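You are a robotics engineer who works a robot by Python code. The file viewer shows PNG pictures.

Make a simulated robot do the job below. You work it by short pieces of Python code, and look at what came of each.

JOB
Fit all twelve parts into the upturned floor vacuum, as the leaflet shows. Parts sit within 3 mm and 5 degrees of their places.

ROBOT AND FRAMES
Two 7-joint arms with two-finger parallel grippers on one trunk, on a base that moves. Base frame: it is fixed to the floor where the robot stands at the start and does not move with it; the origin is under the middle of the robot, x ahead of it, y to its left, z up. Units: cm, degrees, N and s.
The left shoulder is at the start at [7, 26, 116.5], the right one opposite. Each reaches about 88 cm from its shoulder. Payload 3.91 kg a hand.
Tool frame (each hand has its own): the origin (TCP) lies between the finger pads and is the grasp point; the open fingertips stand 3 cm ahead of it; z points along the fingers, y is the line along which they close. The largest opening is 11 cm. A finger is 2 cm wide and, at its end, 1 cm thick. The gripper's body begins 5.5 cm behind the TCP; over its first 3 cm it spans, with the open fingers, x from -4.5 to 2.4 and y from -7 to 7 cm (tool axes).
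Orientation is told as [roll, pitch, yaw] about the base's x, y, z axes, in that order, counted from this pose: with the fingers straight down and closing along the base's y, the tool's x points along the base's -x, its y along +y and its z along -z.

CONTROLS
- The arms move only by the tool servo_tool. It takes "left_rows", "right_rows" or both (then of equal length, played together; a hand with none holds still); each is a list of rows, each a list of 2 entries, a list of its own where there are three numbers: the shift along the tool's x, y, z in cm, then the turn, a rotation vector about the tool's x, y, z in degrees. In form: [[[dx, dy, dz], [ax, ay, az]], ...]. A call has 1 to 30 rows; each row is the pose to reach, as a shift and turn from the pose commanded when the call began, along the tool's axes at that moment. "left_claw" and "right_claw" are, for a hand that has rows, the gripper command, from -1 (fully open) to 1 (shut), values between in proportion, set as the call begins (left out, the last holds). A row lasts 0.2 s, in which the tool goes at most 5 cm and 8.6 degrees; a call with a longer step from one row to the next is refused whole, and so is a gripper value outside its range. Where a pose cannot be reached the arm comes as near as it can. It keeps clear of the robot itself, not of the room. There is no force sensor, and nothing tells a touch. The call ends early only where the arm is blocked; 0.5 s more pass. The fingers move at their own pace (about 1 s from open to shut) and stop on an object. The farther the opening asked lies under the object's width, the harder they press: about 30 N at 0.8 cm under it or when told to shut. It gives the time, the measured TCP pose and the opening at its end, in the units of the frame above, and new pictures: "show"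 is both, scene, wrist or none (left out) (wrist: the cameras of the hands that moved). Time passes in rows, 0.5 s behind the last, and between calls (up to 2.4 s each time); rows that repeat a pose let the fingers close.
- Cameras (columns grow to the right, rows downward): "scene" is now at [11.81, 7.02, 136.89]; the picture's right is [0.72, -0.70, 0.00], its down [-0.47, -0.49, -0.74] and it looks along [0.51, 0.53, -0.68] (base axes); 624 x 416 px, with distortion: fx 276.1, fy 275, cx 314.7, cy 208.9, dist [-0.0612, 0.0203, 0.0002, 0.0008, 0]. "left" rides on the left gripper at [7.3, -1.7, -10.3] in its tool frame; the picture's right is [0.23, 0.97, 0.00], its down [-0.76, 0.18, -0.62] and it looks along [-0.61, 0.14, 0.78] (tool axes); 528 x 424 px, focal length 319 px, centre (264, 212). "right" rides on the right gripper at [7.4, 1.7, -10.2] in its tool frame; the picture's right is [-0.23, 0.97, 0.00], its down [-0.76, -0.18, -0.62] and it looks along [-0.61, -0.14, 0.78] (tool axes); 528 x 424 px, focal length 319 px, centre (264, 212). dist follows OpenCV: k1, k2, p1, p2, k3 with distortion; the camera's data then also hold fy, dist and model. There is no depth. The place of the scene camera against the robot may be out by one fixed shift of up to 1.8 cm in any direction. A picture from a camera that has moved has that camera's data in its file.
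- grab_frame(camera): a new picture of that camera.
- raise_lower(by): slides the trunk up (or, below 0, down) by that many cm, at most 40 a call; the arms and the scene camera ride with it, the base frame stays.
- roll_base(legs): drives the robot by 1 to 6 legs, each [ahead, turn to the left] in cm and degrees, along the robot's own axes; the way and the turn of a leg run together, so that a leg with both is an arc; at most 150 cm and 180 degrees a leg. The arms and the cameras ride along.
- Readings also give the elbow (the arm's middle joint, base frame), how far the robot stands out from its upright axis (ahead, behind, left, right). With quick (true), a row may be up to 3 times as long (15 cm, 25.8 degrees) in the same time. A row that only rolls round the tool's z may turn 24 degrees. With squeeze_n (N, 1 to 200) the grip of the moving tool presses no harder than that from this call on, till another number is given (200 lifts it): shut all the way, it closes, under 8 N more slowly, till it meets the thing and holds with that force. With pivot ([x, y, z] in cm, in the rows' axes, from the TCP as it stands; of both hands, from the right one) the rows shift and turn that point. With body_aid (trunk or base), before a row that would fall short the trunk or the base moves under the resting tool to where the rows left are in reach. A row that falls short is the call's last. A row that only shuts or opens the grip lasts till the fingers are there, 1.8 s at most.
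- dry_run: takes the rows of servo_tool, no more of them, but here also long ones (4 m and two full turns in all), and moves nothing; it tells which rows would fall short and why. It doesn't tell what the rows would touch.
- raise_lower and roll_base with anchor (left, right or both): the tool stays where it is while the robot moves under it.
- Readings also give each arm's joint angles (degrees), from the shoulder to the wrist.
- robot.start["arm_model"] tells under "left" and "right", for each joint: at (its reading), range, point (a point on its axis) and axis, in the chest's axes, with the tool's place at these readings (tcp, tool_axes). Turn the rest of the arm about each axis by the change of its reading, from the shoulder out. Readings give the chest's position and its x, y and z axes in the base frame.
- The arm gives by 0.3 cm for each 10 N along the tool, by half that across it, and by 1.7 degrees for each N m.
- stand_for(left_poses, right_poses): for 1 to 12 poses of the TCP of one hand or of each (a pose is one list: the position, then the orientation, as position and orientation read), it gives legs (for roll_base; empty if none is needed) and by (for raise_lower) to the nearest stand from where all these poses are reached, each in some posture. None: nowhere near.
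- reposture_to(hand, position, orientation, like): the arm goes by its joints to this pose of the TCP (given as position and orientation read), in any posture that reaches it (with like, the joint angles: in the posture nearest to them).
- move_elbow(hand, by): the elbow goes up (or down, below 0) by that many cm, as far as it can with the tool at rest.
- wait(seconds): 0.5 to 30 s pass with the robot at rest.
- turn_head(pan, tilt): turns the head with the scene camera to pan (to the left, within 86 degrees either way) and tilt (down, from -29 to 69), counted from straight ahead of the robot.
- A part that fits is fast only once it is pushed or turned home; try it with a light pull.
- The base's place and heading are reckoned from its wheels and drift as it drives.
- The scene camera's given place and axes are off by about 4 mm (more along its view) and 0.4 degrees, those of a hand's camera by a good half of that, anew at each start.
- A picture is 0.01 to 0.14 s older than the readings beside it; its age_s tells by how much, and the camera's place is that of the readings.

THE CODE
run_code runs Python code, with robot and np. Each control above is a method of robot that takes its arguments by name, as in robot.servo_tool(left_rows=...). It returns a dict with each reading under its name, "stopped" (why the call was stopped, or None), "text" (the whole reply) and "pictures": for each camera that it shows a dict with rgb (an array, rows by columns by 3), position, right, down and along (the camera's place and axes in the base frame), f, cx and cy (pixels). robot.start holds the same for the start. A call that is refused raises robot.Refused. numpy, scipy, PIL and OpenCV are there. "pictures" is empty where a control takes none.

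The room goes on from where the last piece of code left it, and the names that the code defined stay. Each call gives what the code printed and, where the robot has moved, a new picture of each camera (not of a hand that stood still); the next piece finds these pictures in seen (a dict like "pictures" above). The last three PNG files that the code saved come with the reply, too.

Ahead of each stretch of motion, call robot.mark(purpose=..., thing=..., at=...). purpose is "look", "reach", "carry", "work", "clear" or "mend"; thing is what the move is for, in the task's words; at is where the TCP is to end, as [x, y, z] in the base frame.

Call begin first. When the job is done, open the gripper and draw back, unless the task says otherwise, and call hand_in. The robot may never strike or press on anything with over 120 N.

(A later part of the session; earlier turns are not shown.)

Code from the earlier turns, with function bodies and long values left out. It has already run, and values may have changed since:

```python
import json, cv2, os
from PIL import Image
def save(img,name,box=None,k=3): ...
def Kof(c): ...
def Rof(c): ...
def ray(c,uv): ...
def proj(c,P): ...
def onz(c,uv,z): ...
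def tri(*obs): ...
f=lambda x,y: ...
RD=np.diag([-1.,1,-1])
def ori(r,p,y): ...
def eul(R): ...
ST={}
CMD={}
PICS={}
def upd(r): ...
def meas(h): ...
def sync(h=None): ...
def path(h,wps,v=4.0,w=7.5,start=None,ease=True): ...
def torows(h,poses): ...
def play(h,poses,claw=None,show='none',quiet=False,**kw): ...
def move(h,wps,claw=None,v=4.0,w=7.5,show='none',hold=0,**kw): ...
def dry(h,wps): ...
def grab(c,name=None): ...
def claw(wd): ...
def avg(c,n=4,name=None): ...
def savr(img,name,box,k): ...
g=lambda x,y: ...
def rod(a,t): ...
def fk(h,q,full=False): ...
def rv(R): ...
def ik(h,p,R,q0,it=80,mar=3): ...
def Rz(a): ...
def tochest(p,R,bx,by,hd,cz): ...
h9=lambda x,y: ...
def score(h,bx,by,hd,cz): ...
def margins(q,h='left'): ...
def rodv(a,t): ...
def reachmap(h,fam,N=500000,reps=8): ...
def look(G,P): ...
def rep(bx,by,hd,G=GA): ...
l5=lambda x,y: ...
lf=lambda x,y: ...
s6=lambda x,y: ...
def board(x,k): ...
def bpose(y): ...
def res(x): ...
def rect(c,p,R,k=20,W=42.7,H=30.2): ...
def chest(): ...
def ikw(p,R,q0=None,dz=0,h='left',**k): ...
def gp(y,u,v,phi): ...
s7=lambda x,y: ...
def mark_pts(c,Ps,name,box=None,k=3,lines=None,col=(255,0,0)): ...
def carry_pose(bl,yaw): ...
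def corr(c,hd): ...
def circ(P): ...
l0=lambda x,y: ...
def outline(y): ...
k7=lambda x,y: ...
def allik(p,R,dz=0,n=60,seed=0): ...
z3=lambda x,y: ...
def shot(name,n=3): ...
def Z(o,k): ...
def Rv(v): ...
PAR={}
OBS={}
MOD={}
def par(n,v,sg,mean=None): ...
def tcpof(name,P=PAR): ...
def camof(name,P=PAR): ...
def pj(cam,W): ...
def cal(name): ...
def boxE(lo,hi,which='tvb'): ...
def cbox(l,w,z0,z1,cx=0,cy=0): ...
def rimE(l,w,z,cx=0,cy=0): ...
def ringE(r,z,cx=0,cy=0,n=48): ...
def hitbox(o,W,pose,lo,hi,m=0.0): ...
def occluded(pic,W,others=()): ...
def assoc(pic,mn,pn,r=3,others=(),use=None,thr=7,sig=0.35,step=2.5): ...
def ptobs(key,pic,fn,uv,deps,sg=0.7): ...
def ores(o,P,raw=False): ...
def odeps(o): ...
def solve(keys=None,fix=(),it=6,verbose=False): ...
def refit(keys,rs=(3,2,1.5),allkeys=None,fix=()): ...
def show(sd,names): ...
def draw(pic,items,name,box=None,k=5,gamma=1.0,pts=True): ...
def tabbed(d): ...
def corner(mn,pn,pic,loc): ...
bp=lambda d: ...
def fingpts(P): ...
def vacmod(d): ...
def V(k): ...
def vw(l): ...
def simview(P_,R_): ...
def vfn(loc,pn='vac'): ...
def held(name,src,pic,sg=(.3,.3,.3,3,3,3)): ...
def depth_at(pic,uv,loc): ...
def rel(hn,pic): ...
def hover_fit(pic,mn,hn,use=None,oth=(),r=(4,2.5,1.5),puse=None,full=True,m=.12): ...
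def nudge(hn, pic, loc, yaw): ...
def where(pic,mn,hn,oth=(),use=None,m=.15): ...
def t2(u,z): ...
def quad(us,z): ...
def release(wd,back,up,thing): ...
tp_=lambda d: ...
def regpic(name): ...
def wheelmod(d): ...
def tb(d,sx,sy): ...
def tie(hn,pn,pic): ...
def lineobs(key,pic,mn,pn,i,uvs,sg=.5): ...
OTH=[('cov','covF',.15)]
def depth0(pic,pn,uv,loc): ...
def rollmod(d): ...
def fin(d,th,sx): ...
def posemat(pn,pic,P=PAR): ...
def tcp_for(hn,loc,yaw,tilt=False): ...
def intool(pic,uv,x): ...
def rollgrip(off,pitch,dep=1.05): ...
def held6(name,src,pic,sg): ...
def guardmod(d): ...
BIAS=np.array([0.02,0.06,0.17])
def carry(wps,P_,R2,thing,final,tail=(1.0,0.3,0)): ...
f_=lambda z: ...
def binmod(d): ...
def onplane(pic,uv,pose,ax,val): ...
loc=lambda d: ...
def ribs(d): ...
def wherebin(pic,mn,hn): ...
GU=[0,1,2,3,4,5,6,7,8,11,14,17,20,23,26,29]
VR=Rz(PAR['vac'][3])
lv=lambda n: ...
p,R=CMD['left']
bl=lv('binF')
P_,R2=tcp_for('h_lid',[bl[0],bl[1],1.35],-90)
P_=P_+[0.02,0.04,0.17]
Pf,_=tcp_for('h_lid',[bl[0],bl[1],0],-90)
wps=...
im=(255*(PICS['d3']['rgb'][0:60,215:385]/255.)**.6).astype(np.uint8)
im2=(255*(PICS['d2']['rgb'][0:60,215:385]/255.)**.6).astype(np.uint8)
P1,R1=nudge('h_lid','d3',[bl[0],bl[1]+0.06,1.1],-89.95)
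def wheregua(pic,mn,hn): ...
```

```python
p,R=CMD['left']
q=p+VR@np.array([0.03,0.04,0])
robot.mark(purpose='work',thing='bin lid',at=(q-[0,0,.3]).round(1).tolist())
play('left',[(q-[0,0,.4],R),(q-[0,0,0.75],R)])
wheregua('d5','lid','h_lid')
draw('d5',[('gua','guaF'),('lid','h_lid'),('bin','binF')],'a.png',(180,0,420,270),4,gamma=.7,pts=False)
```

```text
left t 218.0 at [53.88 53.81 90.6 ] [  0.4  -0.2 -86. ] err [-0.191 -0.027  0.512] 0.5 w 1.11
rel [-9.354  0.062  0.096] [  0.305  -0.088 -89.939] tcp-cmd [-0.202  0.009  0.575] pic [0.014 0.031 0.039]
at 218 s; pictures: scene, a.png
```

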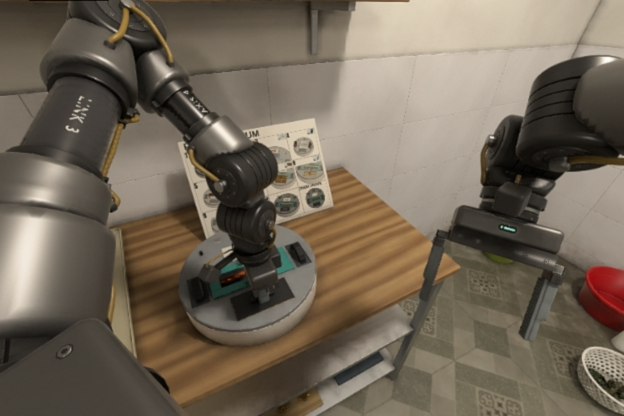

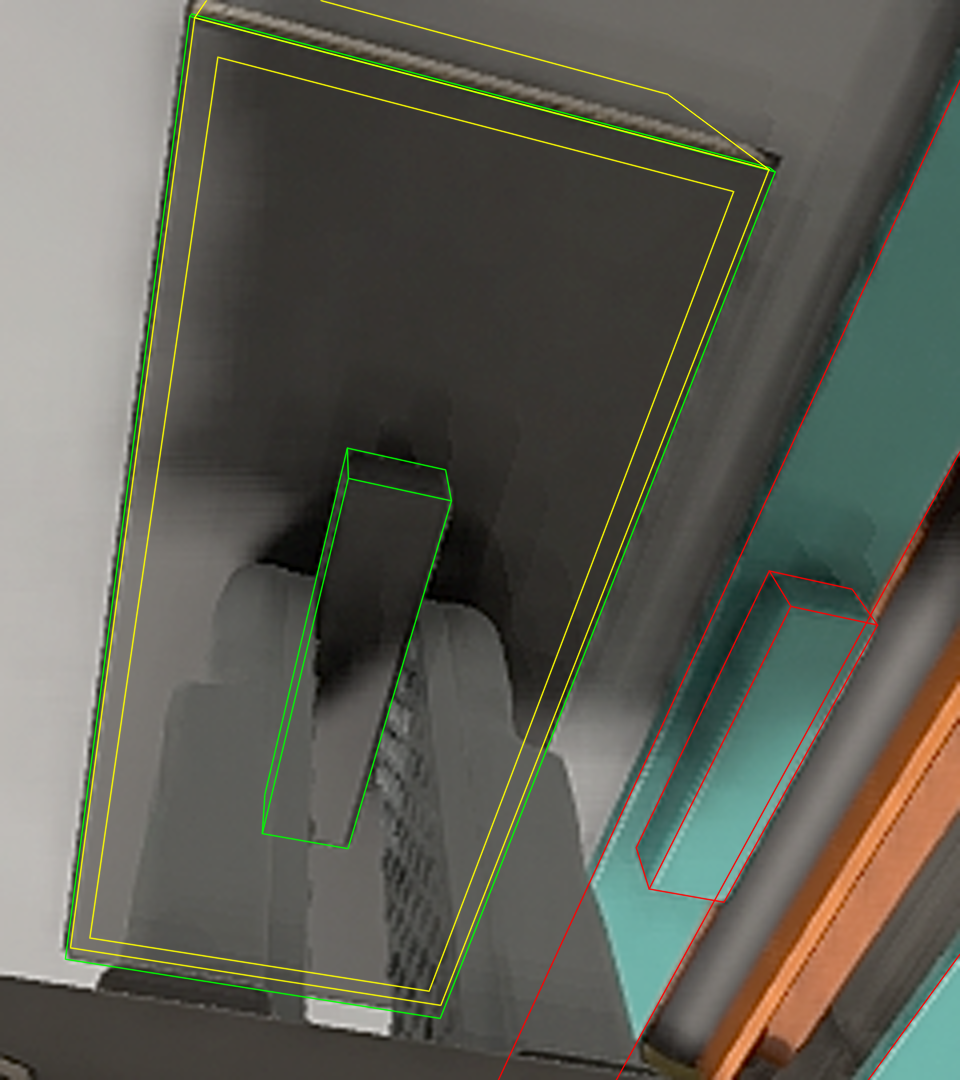

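```python
release(5.0,0.6,4.5,'bin lid')
shot('d6');regpic('d6')
par('lidF',[*vw([bl[0],bl[1]+.05,0.05]),PAR['vac'][3]-90],[.2,.2,.2,1])
assoc('d6','gua','guaF',r=3,use=GU);assoc('d6','lid','lidF',r=2,thr=5)
refit([('d6','gua','guaF'),('d6','lid','lidF')],(2,1.3),fix=('ext','d_gua','guaF','d_lid'));print(lv('lidF'),PAR['lidF'][3])
draw('d6',[('gua','guaF'),('lid','lidF')],'a.png',(180,0,528,270),3,gamma=.7,pts=False)
G_=lambda n,b,k:cv2.resize((255*(PICS[n]['rgb'][b[1]:b[3],b[0]:b[2]]/255.)**.6).astype(np.uint8),None,fx=k,fy=k,interpolation=cv2.INTER_CUBIC)
Image.fromarray(np.vstack([np.hstack([G_('bat1',(345,52,420,127),8),G_('r1',(453,152,528,227),8)]),np.hstack([G_('bat2',(303,0,378,75),8),G_('bat3',(325,0,425,100),6)])])).save('b.png')
```

```text
opened to 5.0
left t 219.7 at [54.12 53.86 95.18] [ -0.1   0.  -86.1] err [ 0.049  0.023 -0.008] 0.1 w 5.0
[-9.326  0.053  0.134] -85.83039061198808
at 220 s; pictures: scene, left, a.png, b.png
```

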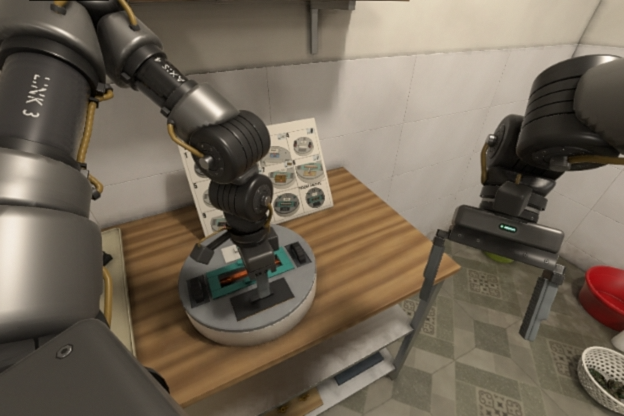

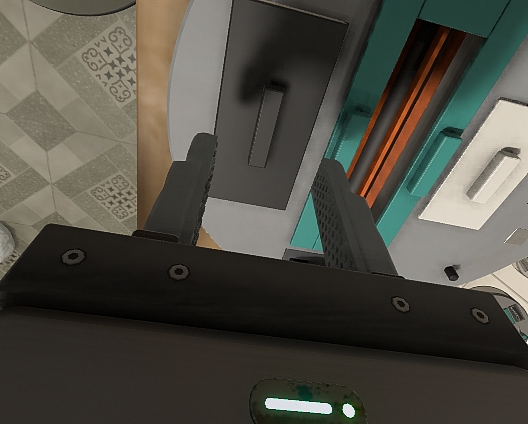

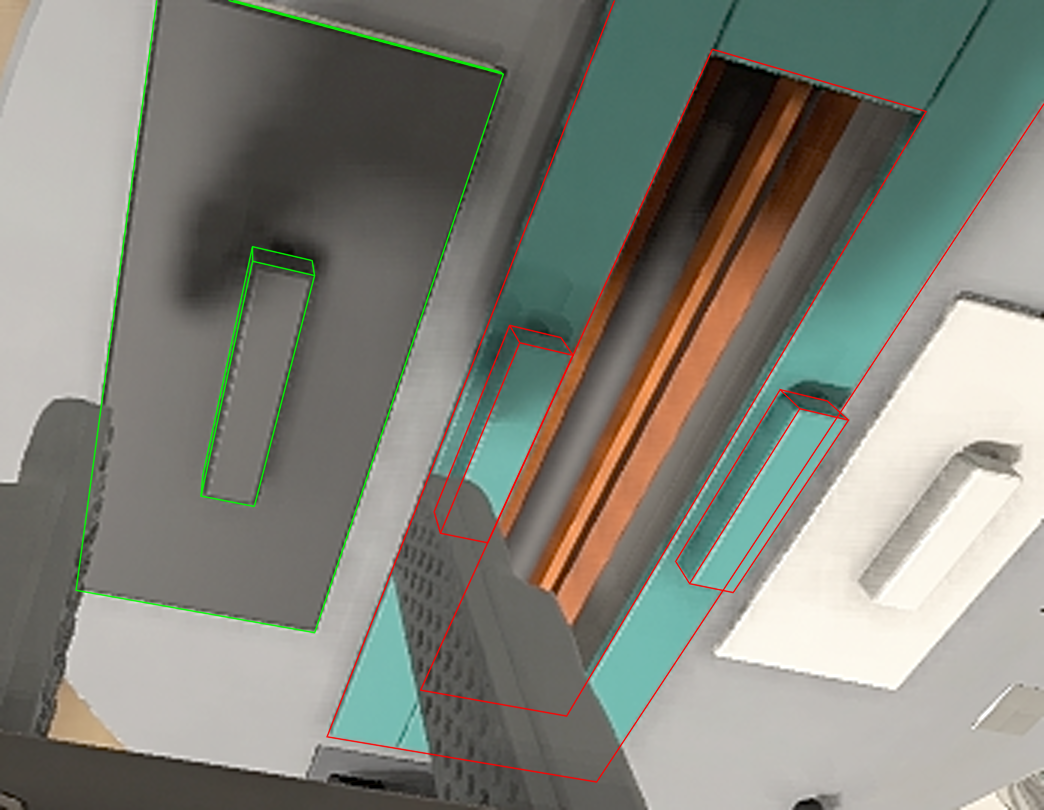

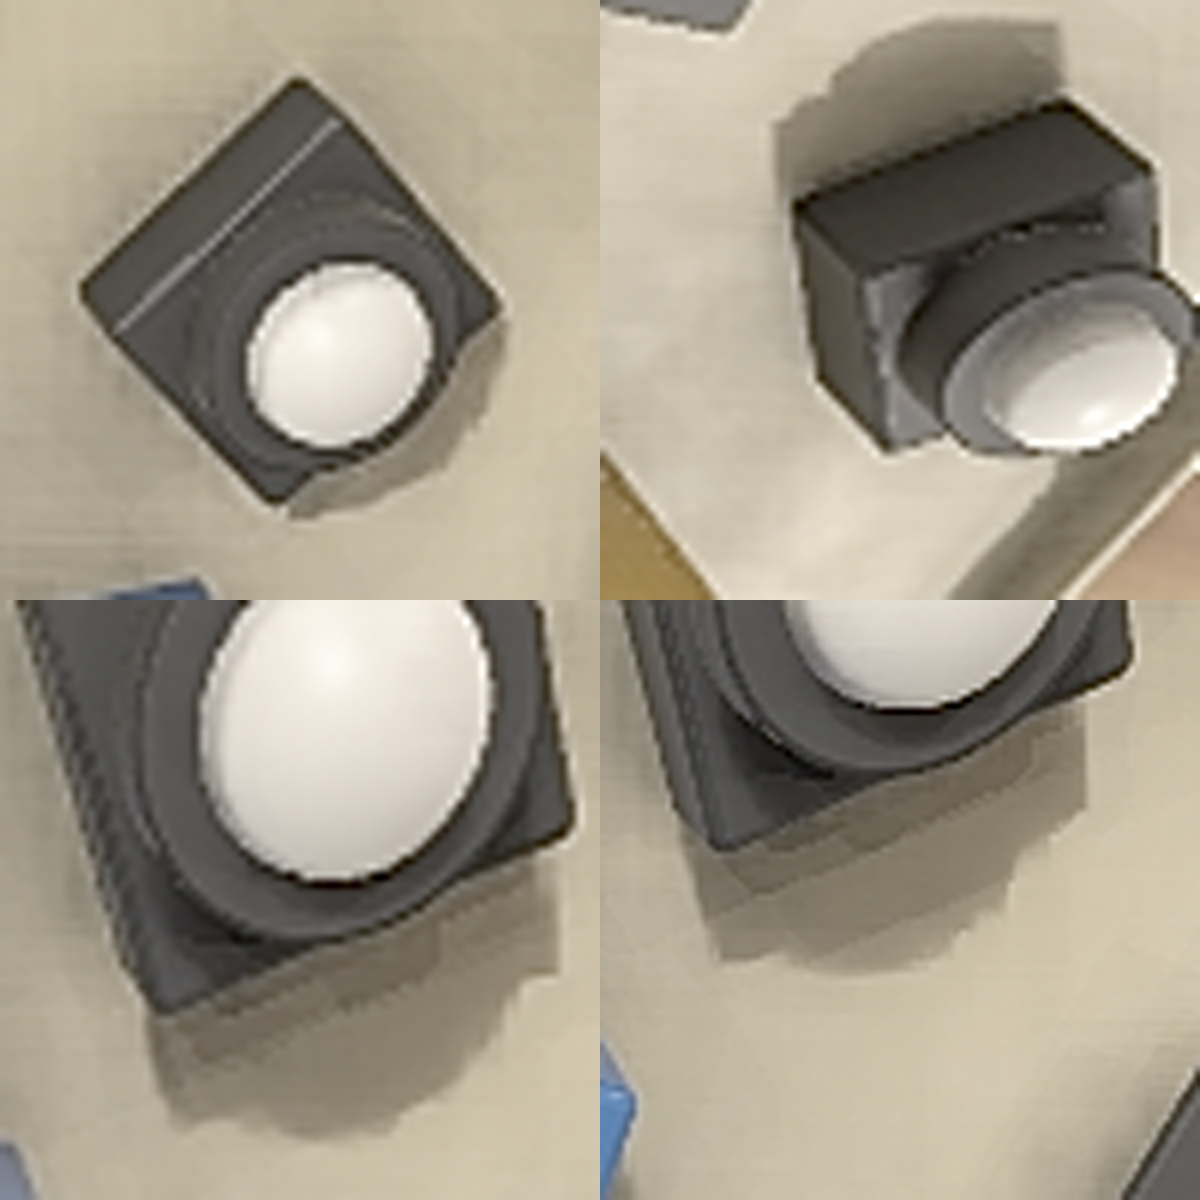

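```python
OTH.append(('lid','lidF',.15))
def ringN(r,z,n=24,top=True,cx=0,cy=0):
    E=[]
    for i in range(n):
        a0,a1=2*np.pi*i/n,2*np.pi*(i+1)/n;am=(a0+a1)/2;rr=r/(0.5+0.5*np.cos(np.pi/n));N=(np.cos(am),np.sin(am),0)
        E.append([(cx+rr*np.cos(a0),cy+rr*np.sin(a0),z),(cx+rr*np.cos(a1),cy+rr*np.sin(a1),z),N,(0,0,1) if top else N])
    return E
def casmod(d):
    S,H,r,h=d;b=cbox(S,S,0,H)
    return boxE(*b)+ringN(r,H+h,16),[b,cbox(r*1.9,r*.9,H,H+h),cbox(r*.9,r*1.9,H,H+h),cbox(r*1.5,r*1.5,H,H+h),cbox(r*.9,r*.9,H+h,H+h+.5)]
MOD['cas']=casmod;par('d_cas',[3.2,2.0,1.45,1.2],[.2,.5,.2,.4])
z1=Z((345,52),8);z2=Z((453,152),8)
for n,pts,zz in(('bat1',[z1(338,120),z1(503,308),z1(275,505),z1(113,335)],82.4),('r1',[z2(262,278),z2(555,172),z2(288,455)],82.4)):
    print([onz(cal(n),c,zz).round(2) for c in pts])
```

```text
[array([84.69, 90.46, 82.4 ]), array([86.56, 92.92, 82.4 ]), array([88.96, 90.97, 82.4 ]), array([87.09, 88.57, 82.4 ])]
[array([86.78, 93.35, 82.4 ]), array([89.23, 91.34, 82.4 ]), array([84.88, 90.91, 82.4 ])]
at 220 s; pictures: none, as the robot has not moved
```

```python
par('cas',[86.85,90.75,80.3,-128],[1,1,.06,10])
A_,B_,C_,D_=(1,-1),(-1,-1),(-1,1),(1,1)
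cc=lambda d,s,t:[s[0]*d[0]/2,s[1]*d[0]/2,d[1]*t]
ptobs('k1','bat1',corner('cas','cas','bat1',lambda d:[cc(d,A_,1),cc(d,B_,1),cc(d,C_,1),cc(d,D_,1),cc(d,A_,0),cc(d,D_,0)]),[z1(338,120),z1(503,308),z1(275,505),z1(113,335),z1(297,72),z1(78,290)],['cas','d_cas'],.7)
ptobs('k2','r1',corner('cas','cas','r1',lambda d:[cc(d,B_,1),cc(d,C_,1),cc(d,A_,1),cc(d,B_,0),cc(d,C_,0),cc(d,A_,0)]),[z2(262,278),z2(555,172),z2(288,455),z2(192,207),z2(465,94),z2(215,378)],['cas','d_cas'],.7)
solve(['k1','k2'],fix=('ext',),it=12);print(PAR['cas'],PAR['d_cas']);OBS.pop('k1');OBS.pop('k2')
kc=[]
for n in ['bat1','r1','bat2','bat3']:
    assoc(n,'cas','cas',r=1.5,thr=5);kc.append((n,'cas','cas'))
sd=refit(kc,(1.5,1.2),fix=('ext',));print(PAR['cas'],PAR['d_cas'],sd['cas'],sd['d_cas'])
ims=[]
for n,b,k in(('bat1',(345,52,420,127),8),('r1',(453,152,528,227),8),('bat2',(303,0,378,75),8),('bat3',(325,0,425,100),6)):
    draw(n,[('cas','cas')],'t.png',b,k,gamma=.6);ims.append(np.array(Image.open('t.png')))
Image.fromarray(np.vstack([np.hstack(ims[:2]),np.hstack(ims[2:])])).save('a.png')
import os;os.remove('t.png')
```

```text
[  86.915   90.867   80.303 -128.242] [3.149 1.709 1.45  1.2  ]
[  86.952   90.922   80.289 -128.621] [3.196 1.734 1.382 1.076] [0.03  0.033 0.048 0.293] [0.013 0.036 0.007 0.024]
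at 220 s; pictures: a.png
```

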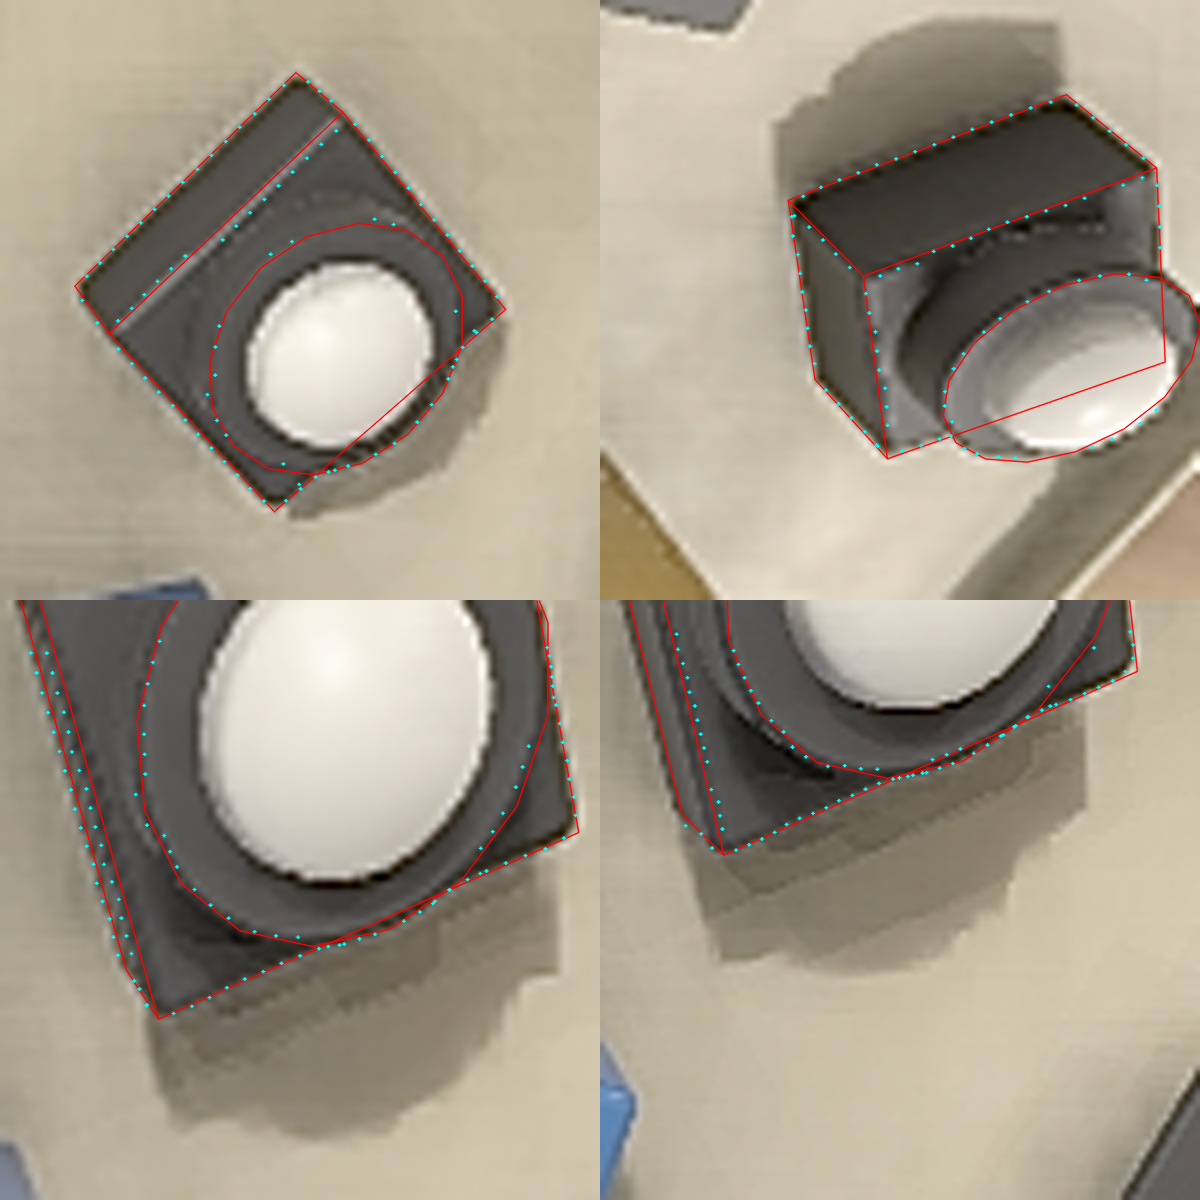

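```python
W=vw([V('cax'),0,0]);L=[]
for n,c in PICS.items():
    if 'T0' not in c: continue
    cam=camof(n);uv=pj(cam,W[None])[0];d=(W-cam[0])@cam[1][:,2]
    if d>0 and not occluded(n,W[None])[0]: L.append((n,uv.round(),round(d),(VR.T@(cam[0]-W)).round()))
for l in L:print(l)
MOD['well']=lambda d:(rimE(V('cal'),V('cal'),0,V('cax'))+rimE(V('cal'),V('cal'),-d[0],V('cax')),[]);par('d_well',[1.73],[1])
ims=[]
for n,uv,d,_ in L[:12]:
    h=int(round(319*3.6/d));u,v=int(uv[0]),int(uv[1]);b=(max(0,min(u-h,528-2*h)),max(0,v-h));b=(*b,b[0]+2*h,b[1]+2*h)
    draw(n,[('well','vac')],'t.png',b,6,gamma=.5,pts=False);im=cv2.resize(np.array(Image.open('t.png')),(400,400),interpolation=cv2.INTER_AREA);cv2.putText(im,n,(5,25),0,.8,(255,255,0),2);ims.append(im)
while len(ims)%4: ims.append(ims[0]*0)
Image.fromarray(np.vstack([np.hstack(ims[i:i+4]) for i in range(0,len(ims),4)])).save('a.png');os.remove('t.png')
```

```text
('v1', array([197., 193.]), 31, array([-1., 19., 25.]))
('v2', array([381., 175.]), 27, array([-13.,  11.,  23.]))
('v3', array([364., 148.]), 20, array([-8.,  8., 18.]))
('v4', array([370., 157.]), 19, array([-8.,  8., 17.]))
('v5', array([394., 197.]), 16, array([-8.,  7., 13.]))
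('v6', array([394., 197.]), 16, array([-8.,  7., 13.]))
('c4', array([378., 163.]), 18, array([-8.,  7., 16.]))
('c5', array([386., 179.]), 17, array([-8.,  7., 14.]))
('c6', array([386., 179.]), 17, array([-8.,  7., 14.]))
('r4', array([471., 244.]), 20, array([-16.,   7.,  16.]))
('r5', array([496., 260.]), 18, array([-16.,   7.,  14.]))
('r6', array([522., 282.]), 16, array([-16.,   7.,  12.]))
('r7', array([444., 222.]), 22, array([-16.,   7.,  19.]))
('r8', array([402., 189.]), 28, array([-16.,   7.,  25.]))
('g4', array([484., 208.]), 19, array([-16.,   9.,  15.]))
('g5', array([493., 218.]), 19, array([-16.,   9.,  14.]))
('g6', array([494., 218.]), 19, array([-16.,   9.,  14.]))
at 220 s; pictures: a.png
```

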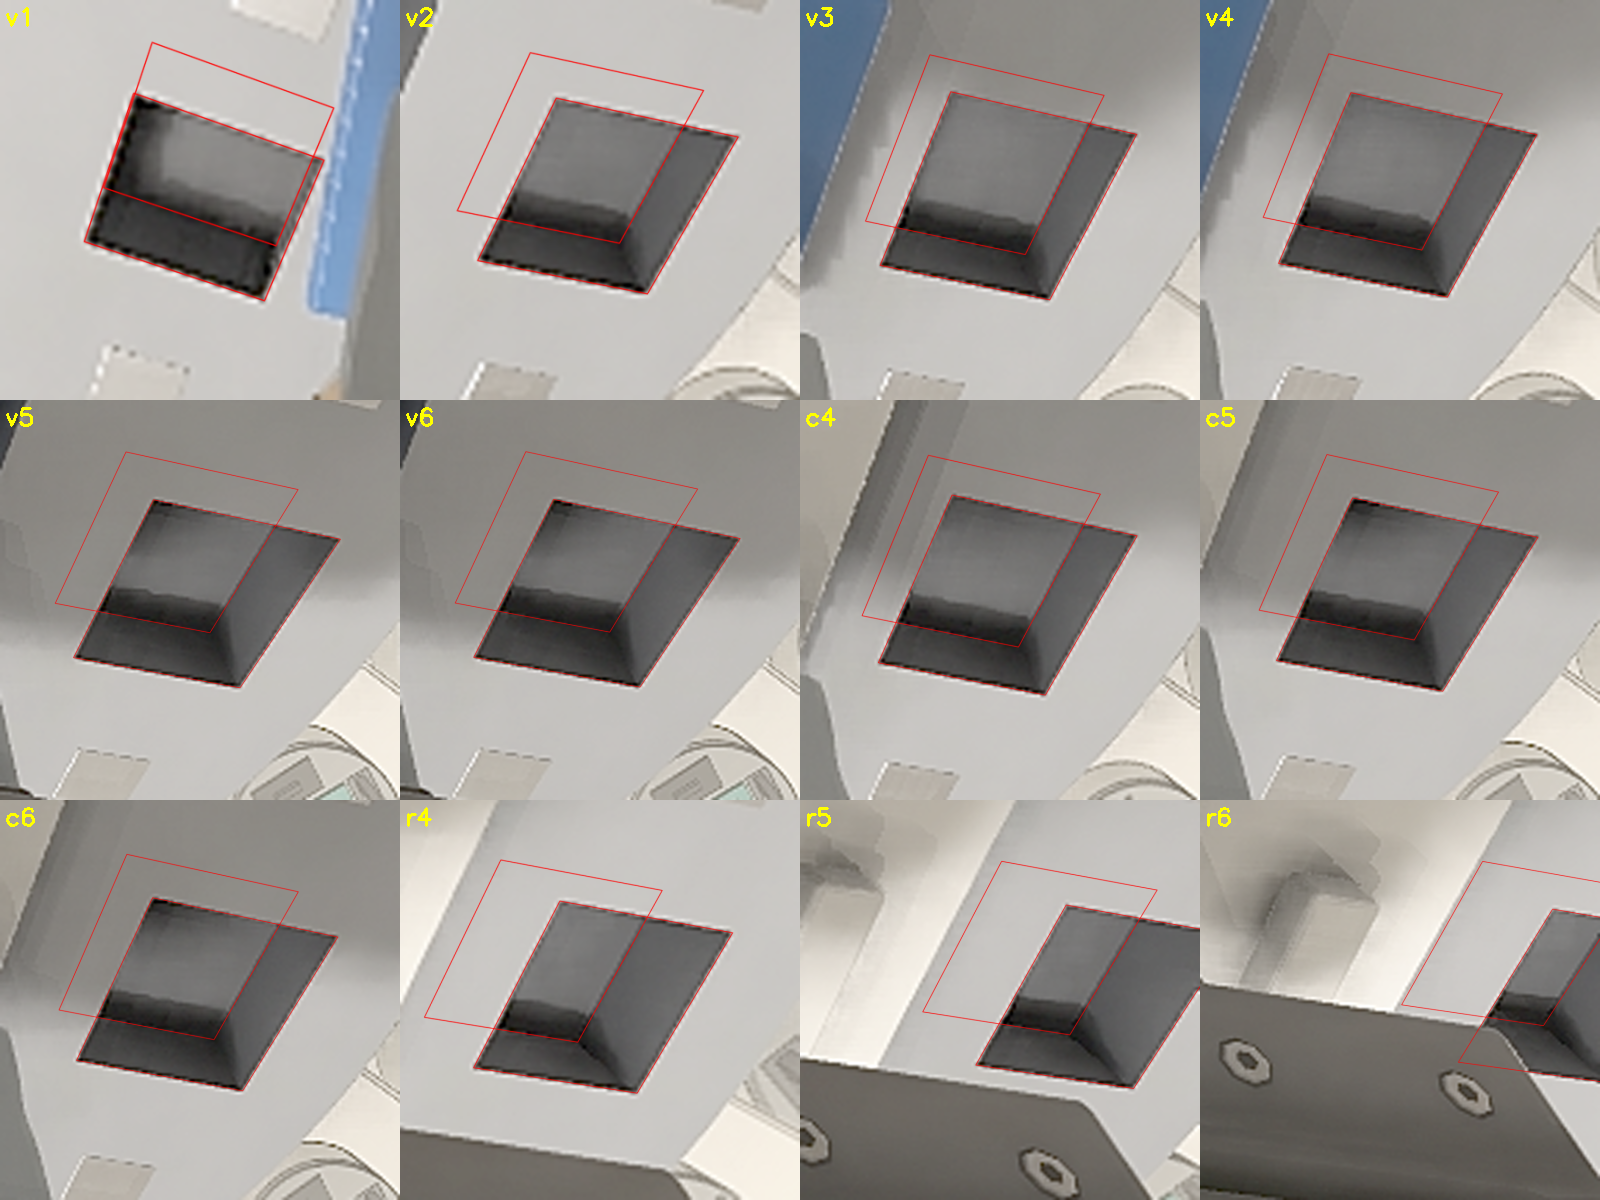

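```python
a=PICS['leaf1']['rgb']
Image.fromarray(cv2.resize(a[0:62,180:290],None,fx=12,fy=12,interpolation=cv2.INTER_CUBIC)).save('a.png')
Image.fromarray(cv2.resize(a[0:72,280:390],None,fx=12,fy=12,interpolation=cv2.INTER_CUBIC)).save('b.png')
Image.fromarray(cv2.resize(a[0:40,70:180],None,fx=12,fy=12,interpolation=cv2.INTER_CUBIC)).save('c.png')
for nm,W in(('above',np.array([87,27,86.])),('fin',np.array([87,38,86.])),('p10',np.array([87,48,86.]))):
  for n,c in PICS.items():
    if c['rgb'].shape[0]!=424 or 'T0' not in c: continue
    cam=camof(n);uv=pj(cam,W[None])[0];d=(W-cam[0])@cam[1][:,2]
    if d>0 and not occluded(n,W[None])[0]: print(nm,n,uv.round(),round(d))
```

```text
p10 v2 [437. 252.] 34
p10 v3 [438. 251.] 27
p10 v4 [445. 261.] 26
p10 c4 [455. 270.] 25
p10 r8 [459. 273.] 34
at 220 s; pictures: a.png, b.png, c.png
```

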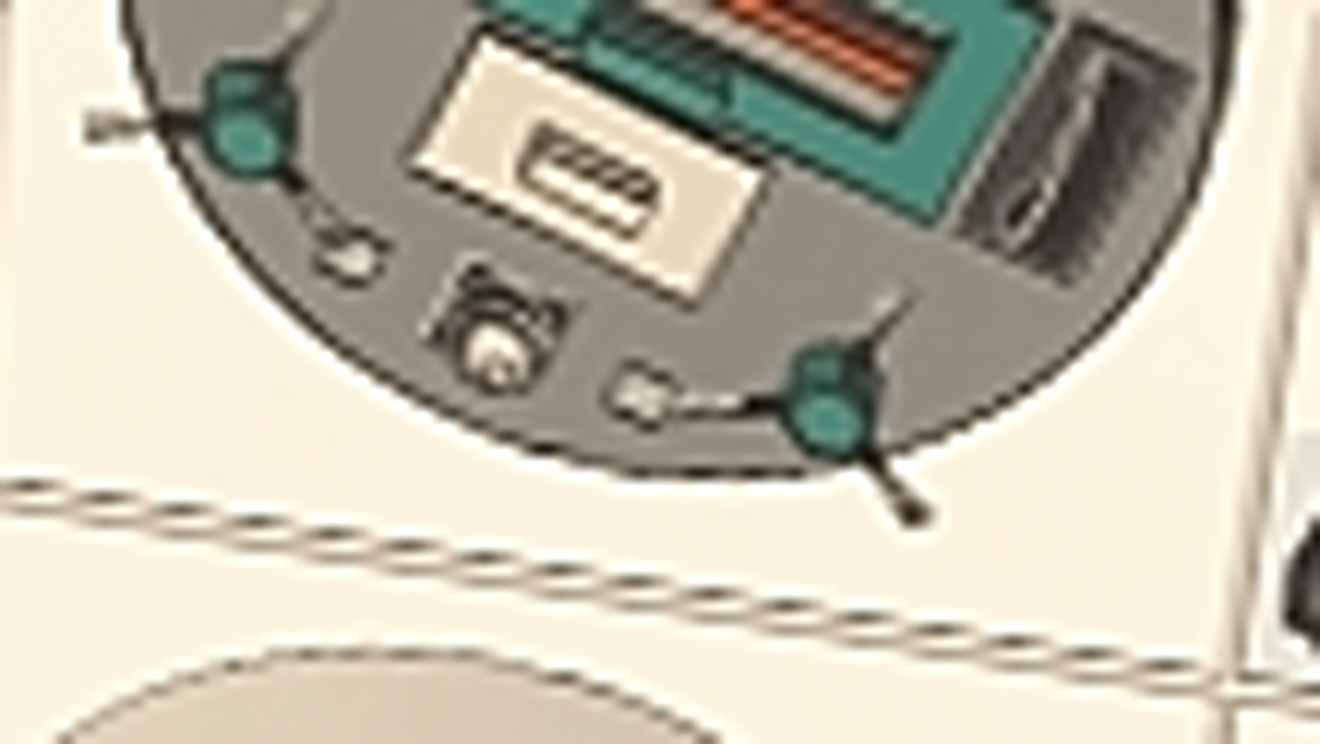

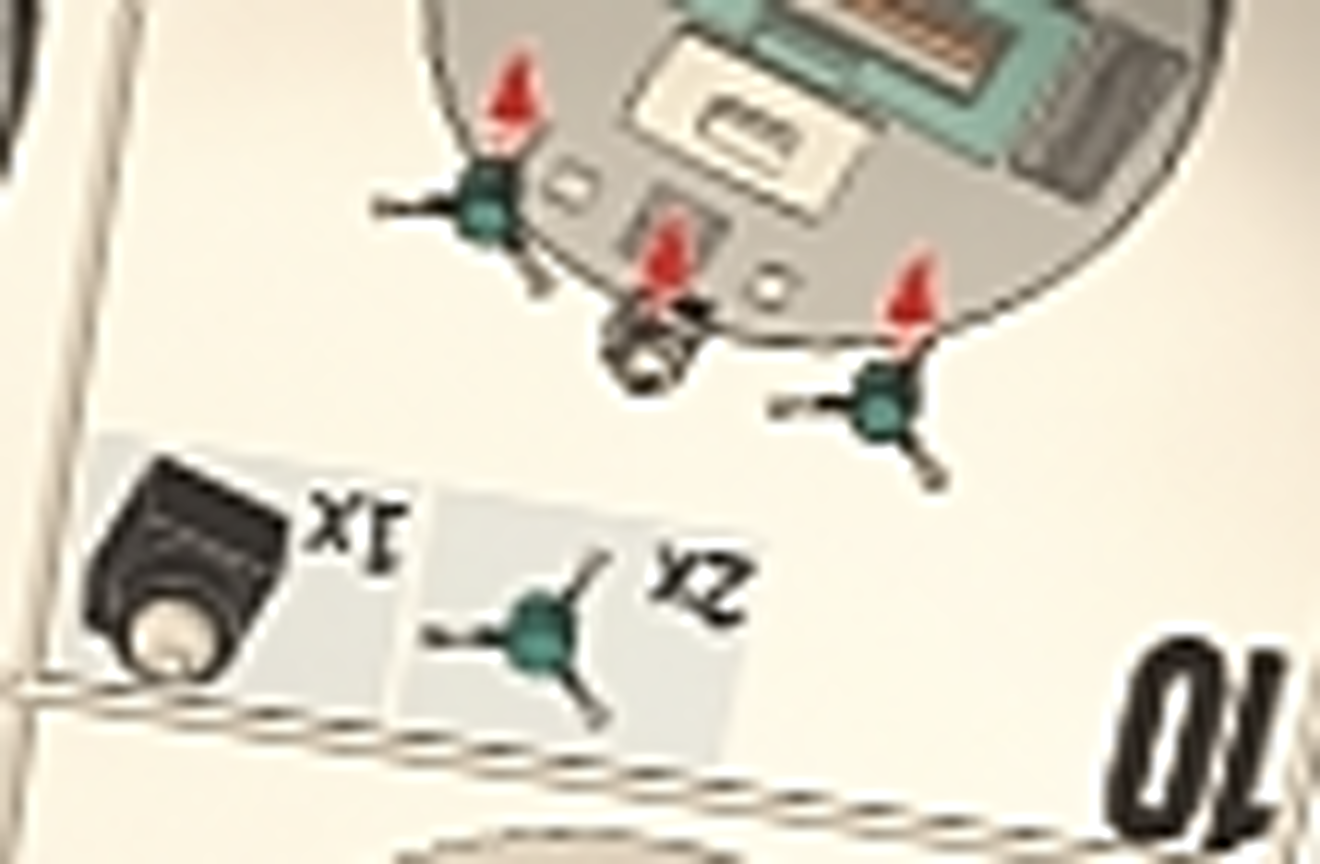

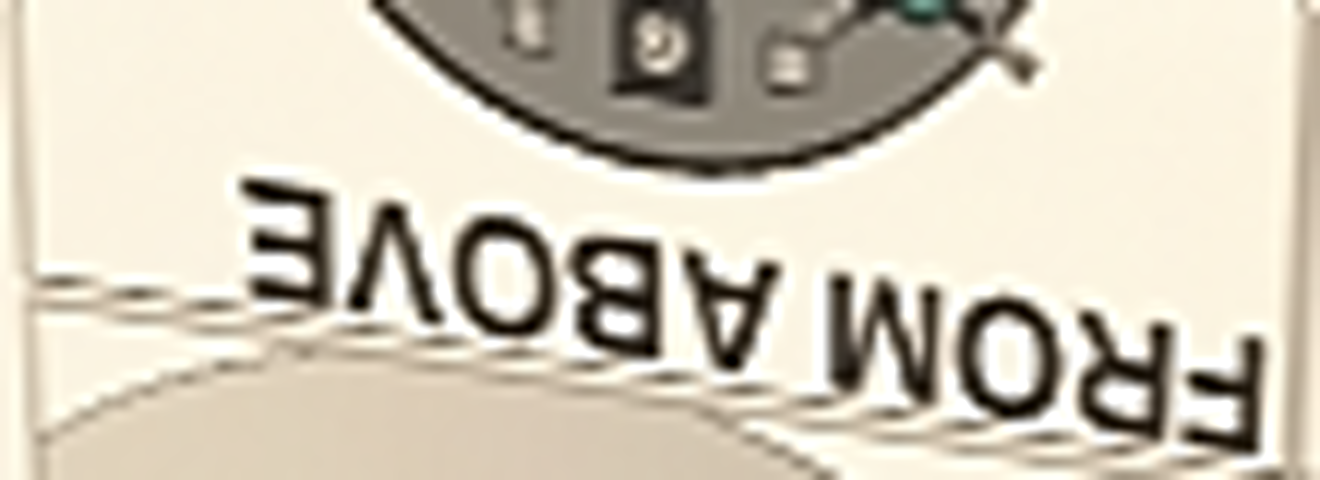

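```python
p,R=CMD['left']
RG=ori(0,0,PAR['cas'][3]);G=np.array([PAR['cas'][0],PAR['cas'][1],PAR['cas'][2]+PAR['d_cas'][1]+3.2])+BIAS*[0,0,1]
wps=[(np.array([61,62,97.5]),ori(0,0,-92)),(np.array([74,77,97.5]),ori(0,0,-110)),(G+[-1.5,-1.7,7],RG),(G+[0,0,3.8],RG)]
ps=path('left',wps)+[(G+[0,0,d],RG) for d in(2.3,1.2,0.6,0.35)]
r=dry('left',ps+[(G,RG)])
if 'every row' in r['text']:
    robot.mark(purpose='reach',thing='caster',at=G.round(1).tolist())
    play('left',ps)
    shot('k1');regpic('k1');print(ST['left_joint angles'])
    assoc('k1','cas','cas',r=3,thr=5);kc.append(('k1','cas','cas'))
    sd=refit([('k1','cas','cas')],(2.5,1.5,1.2),allkeys=kc,fix=('ext',));print(PAR['cas'],PAR['d_cas'],PAR['p_k1'])
    tp,tR=tcpof('k1');print('in hand',(tR@RD).T@(PAR['cas'][:3]-tp),eul(tR))
    draw('k1',[('cas','cas')],'a.png',(190,70,360,240),6,gamma=.6)
```

```text
every row is in reach
left t 223.9 at [86.98 90.99 85.7 ] [   0.2    0.1 -128.6] err [ 0.028  0.068 -0.044] 0.2 w 5.0
[11.0, 102.7, -57.5, 70.2, -48.7, 26.0, 2.9]
[  86.956   90.924   80.3   -128.268] [3.217 1.697 1.374 1.116] [ 0.014 -0.018 -0.033 -0.027 -0.019 -0.019]
in hand [ 0.031  0.002 -5.365] [   0.257    0.124 -128.613]
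at 224 s; pictures: scene, left, a.png
```

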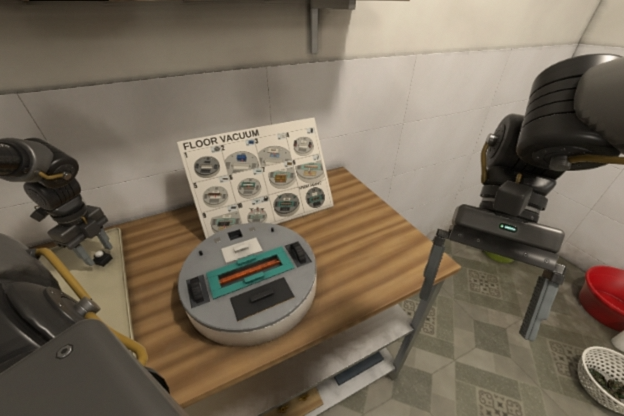

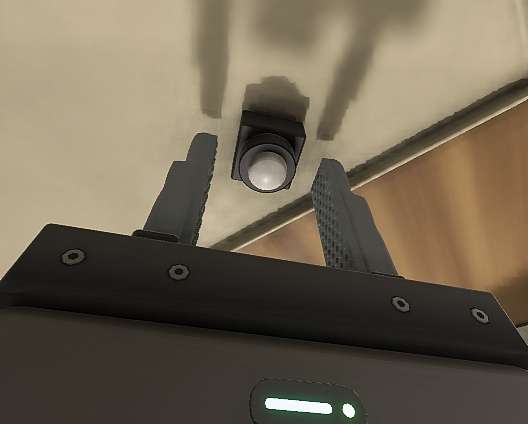

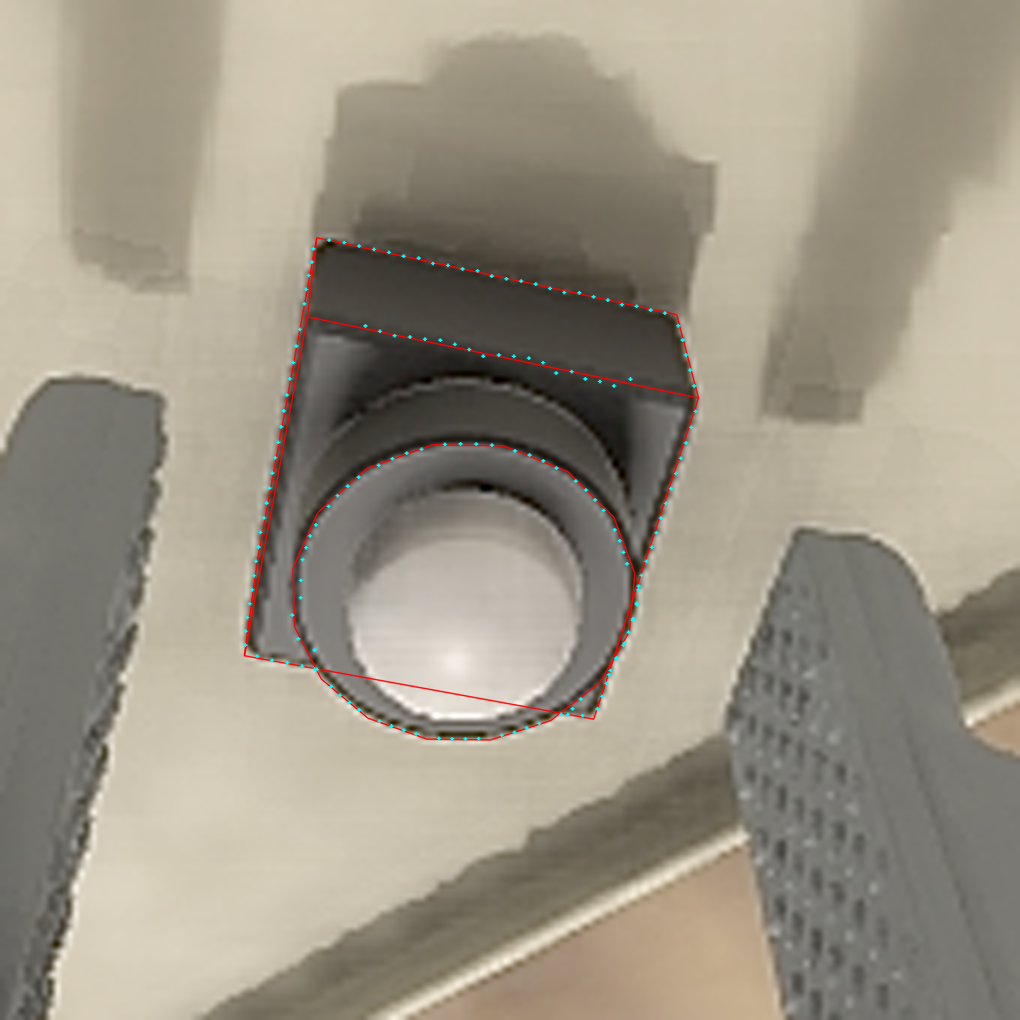

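```python
p,R=CMD['left']
G=p+[0,0,-0.33]
play('left',[(G,R),(G,R),(G,R)],claw=1.0,squeeze_n=35)
shot('k2');regpic('k2')
tp,tR=tcpof('k2');l=(tR@RD).T@(PAR['cas'][:3]-tp);print(l)
par('h_cas',[l[0],0,l[2],PAR['cas'][3]-eul(tR)[2],0,0],[.3,.15,.15,2.0,.7,1.0])
assoc('k2','cas','h_cas',r=3,thr=5)
tie('h_cas','cas','k2')
sd=refit([('k2','cas','h_cas')],(3,2,1.5),allkeys=kc+[('k2','cas','h_cas')],fix=('ext',));print(PAR['h_cas'],PAR['d_cas'],sd['h_cas'])
draw('k2',[('cas','h_cas')],'a.png',(190,70,360,240),6,gamma=.6)
```

```text
left t 224.7 at [86.88 90.98 85.38] [   0.1    0.  -128.6] err [-0.072  0.058 -0.034] 0.1 w 2.66
[ 0.009  0.031 -5.078]
[ 0.084 -0.017 -5.008  0.029 -0.139 -0.02 ] [3.217 1.707 1.374 1.112] [0.026 0.021 0.048 0.516 0.401 0.337]
at 225 s; pictures: scene, left, a.png
```

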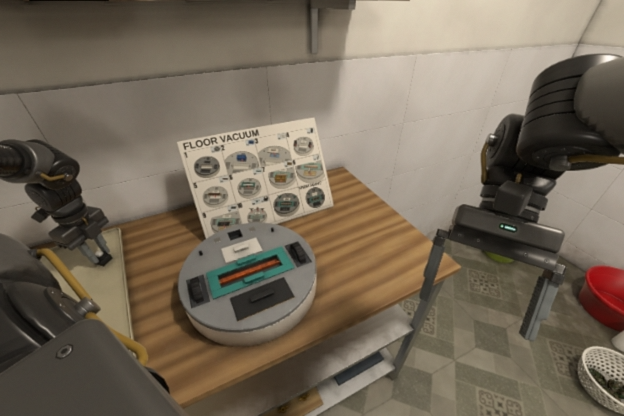

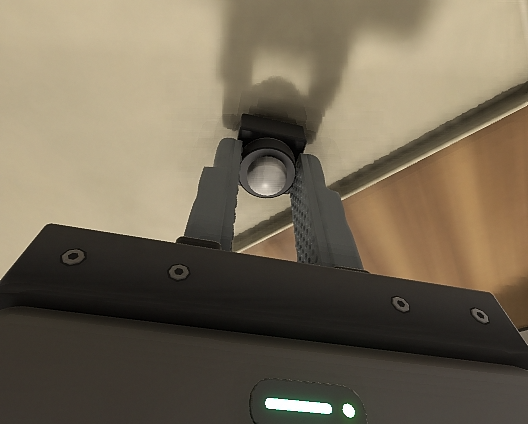

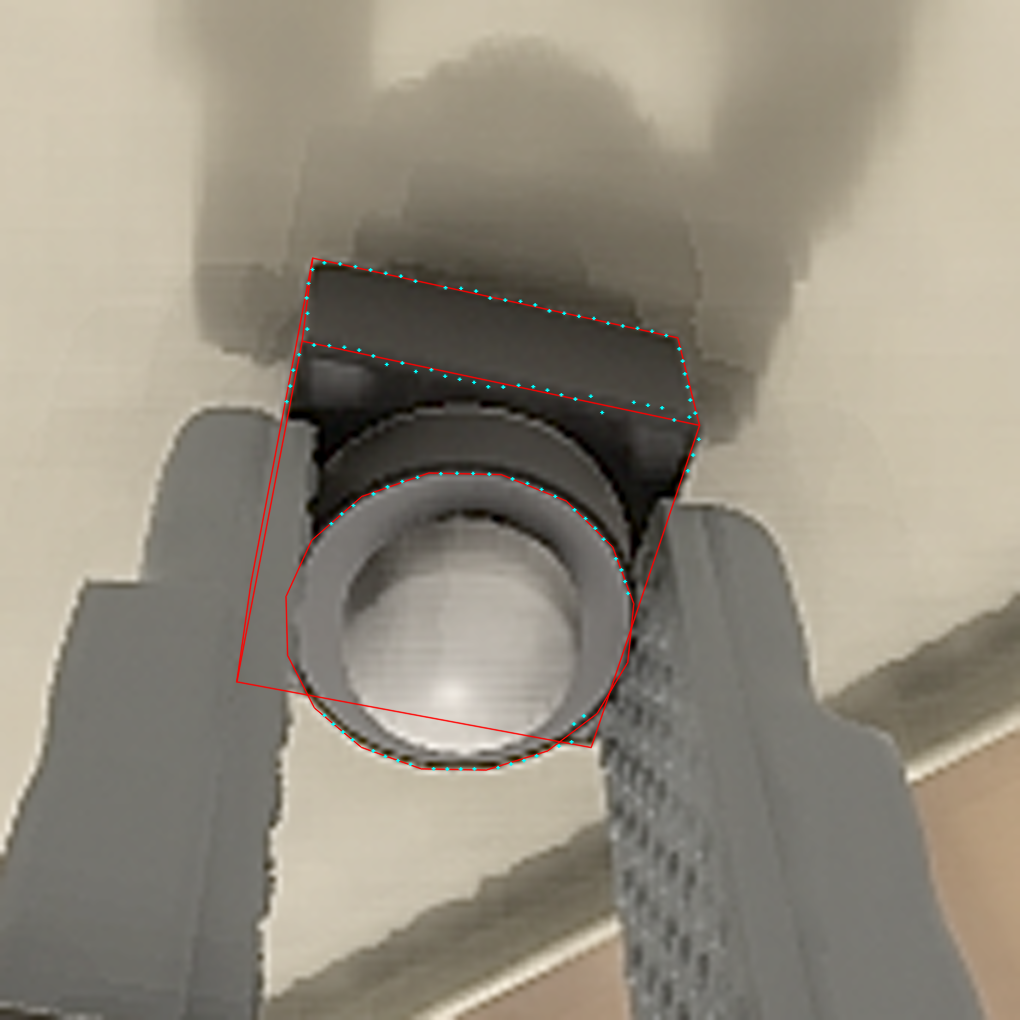

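```python
p,R=CMD['left'];print(lv('covF'),PAR['d_cov'])
P_,R2=tcp_for('h_cas',[V('cax'),0,0.8],-90);P_=P_+[0.04,0.1,0.12]
Pf,_=tcp_for('h_cas',[V('cax'),0,-1.75],-90)
print(P_,Pf,eul(R2))
wps=[(p+[0,0,3],R),(p+[-2.5,-4,9],ori(0,0,-120)),(np.array([77.5,72,98.]),ori(0,0,-95)),(P_+[0,2.5,4.0],R2),(P_+[0,0,2.0],R2)]
if carry(wps,P_,R2,'caster',Pf):
    par('h_cas2',PAR['h_cas'],[.05,.03,.04,.8,.3,.5])
    shot('k3');regpic('k3')
    assoc('k3','gua','guaF',r=3,use=GU);assoc('k3','cas','h_cas2',r=2,thr=5);assoc('k3','vac','vac',r=3,use=[20,21,22,23],others=[('cas','h_cas2',.1)])
    sd=refit([('k3','gua','guaF'),('k3','cas','h_cas2'),('k3','vac','vac')],(2.5,1.5,1.3),fix=('ext','d_gua','d_cas','guaF','vac','d_vac'))
    print(PAR['h_cas2'],*rel('h_cas2','k3'),PAR['p_k3'],V('cax'))
    draw('k3',[('vac','vac'),('cas','h_cas2'),('gua','guaF'),('cov','covF')],'a.png',(0,0,400,260),3,gamma=.7)
    draw('k3',[('vac','vac'),('cas','h_cas2')],'b.png',(215,90,335,210),8,gamma=.6)
```

```text
[ 6.209 -0.051 -0.021] [9.296 5.213 0.224 3.557 1.217 0.803]
[75.842 55.515 93.046] [75.802 55.415 90.376] [  0.     0.   -86.11]
every row is in reach
left t 228.2 at [76.04 55.45 93.06] [  0.2   0.1 -86.5] err [ 0.198 -0.065  0.014] 0.4 w 2.66
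[-44.2, 124.4, 16.4, 102.0, -53.2, 16.7, 98.5]
[ 0.058 -0.05  -4.957  0.413  0.124 -0.968] [12.683  0.066  0.921] [  0.321  -0.904 -89.976] [-0.075  0.014 -0.047 -0.006  0.008 -0.036] 12.609227921910735
at 228 s; pictures: scene, left, a.png, b.png
```

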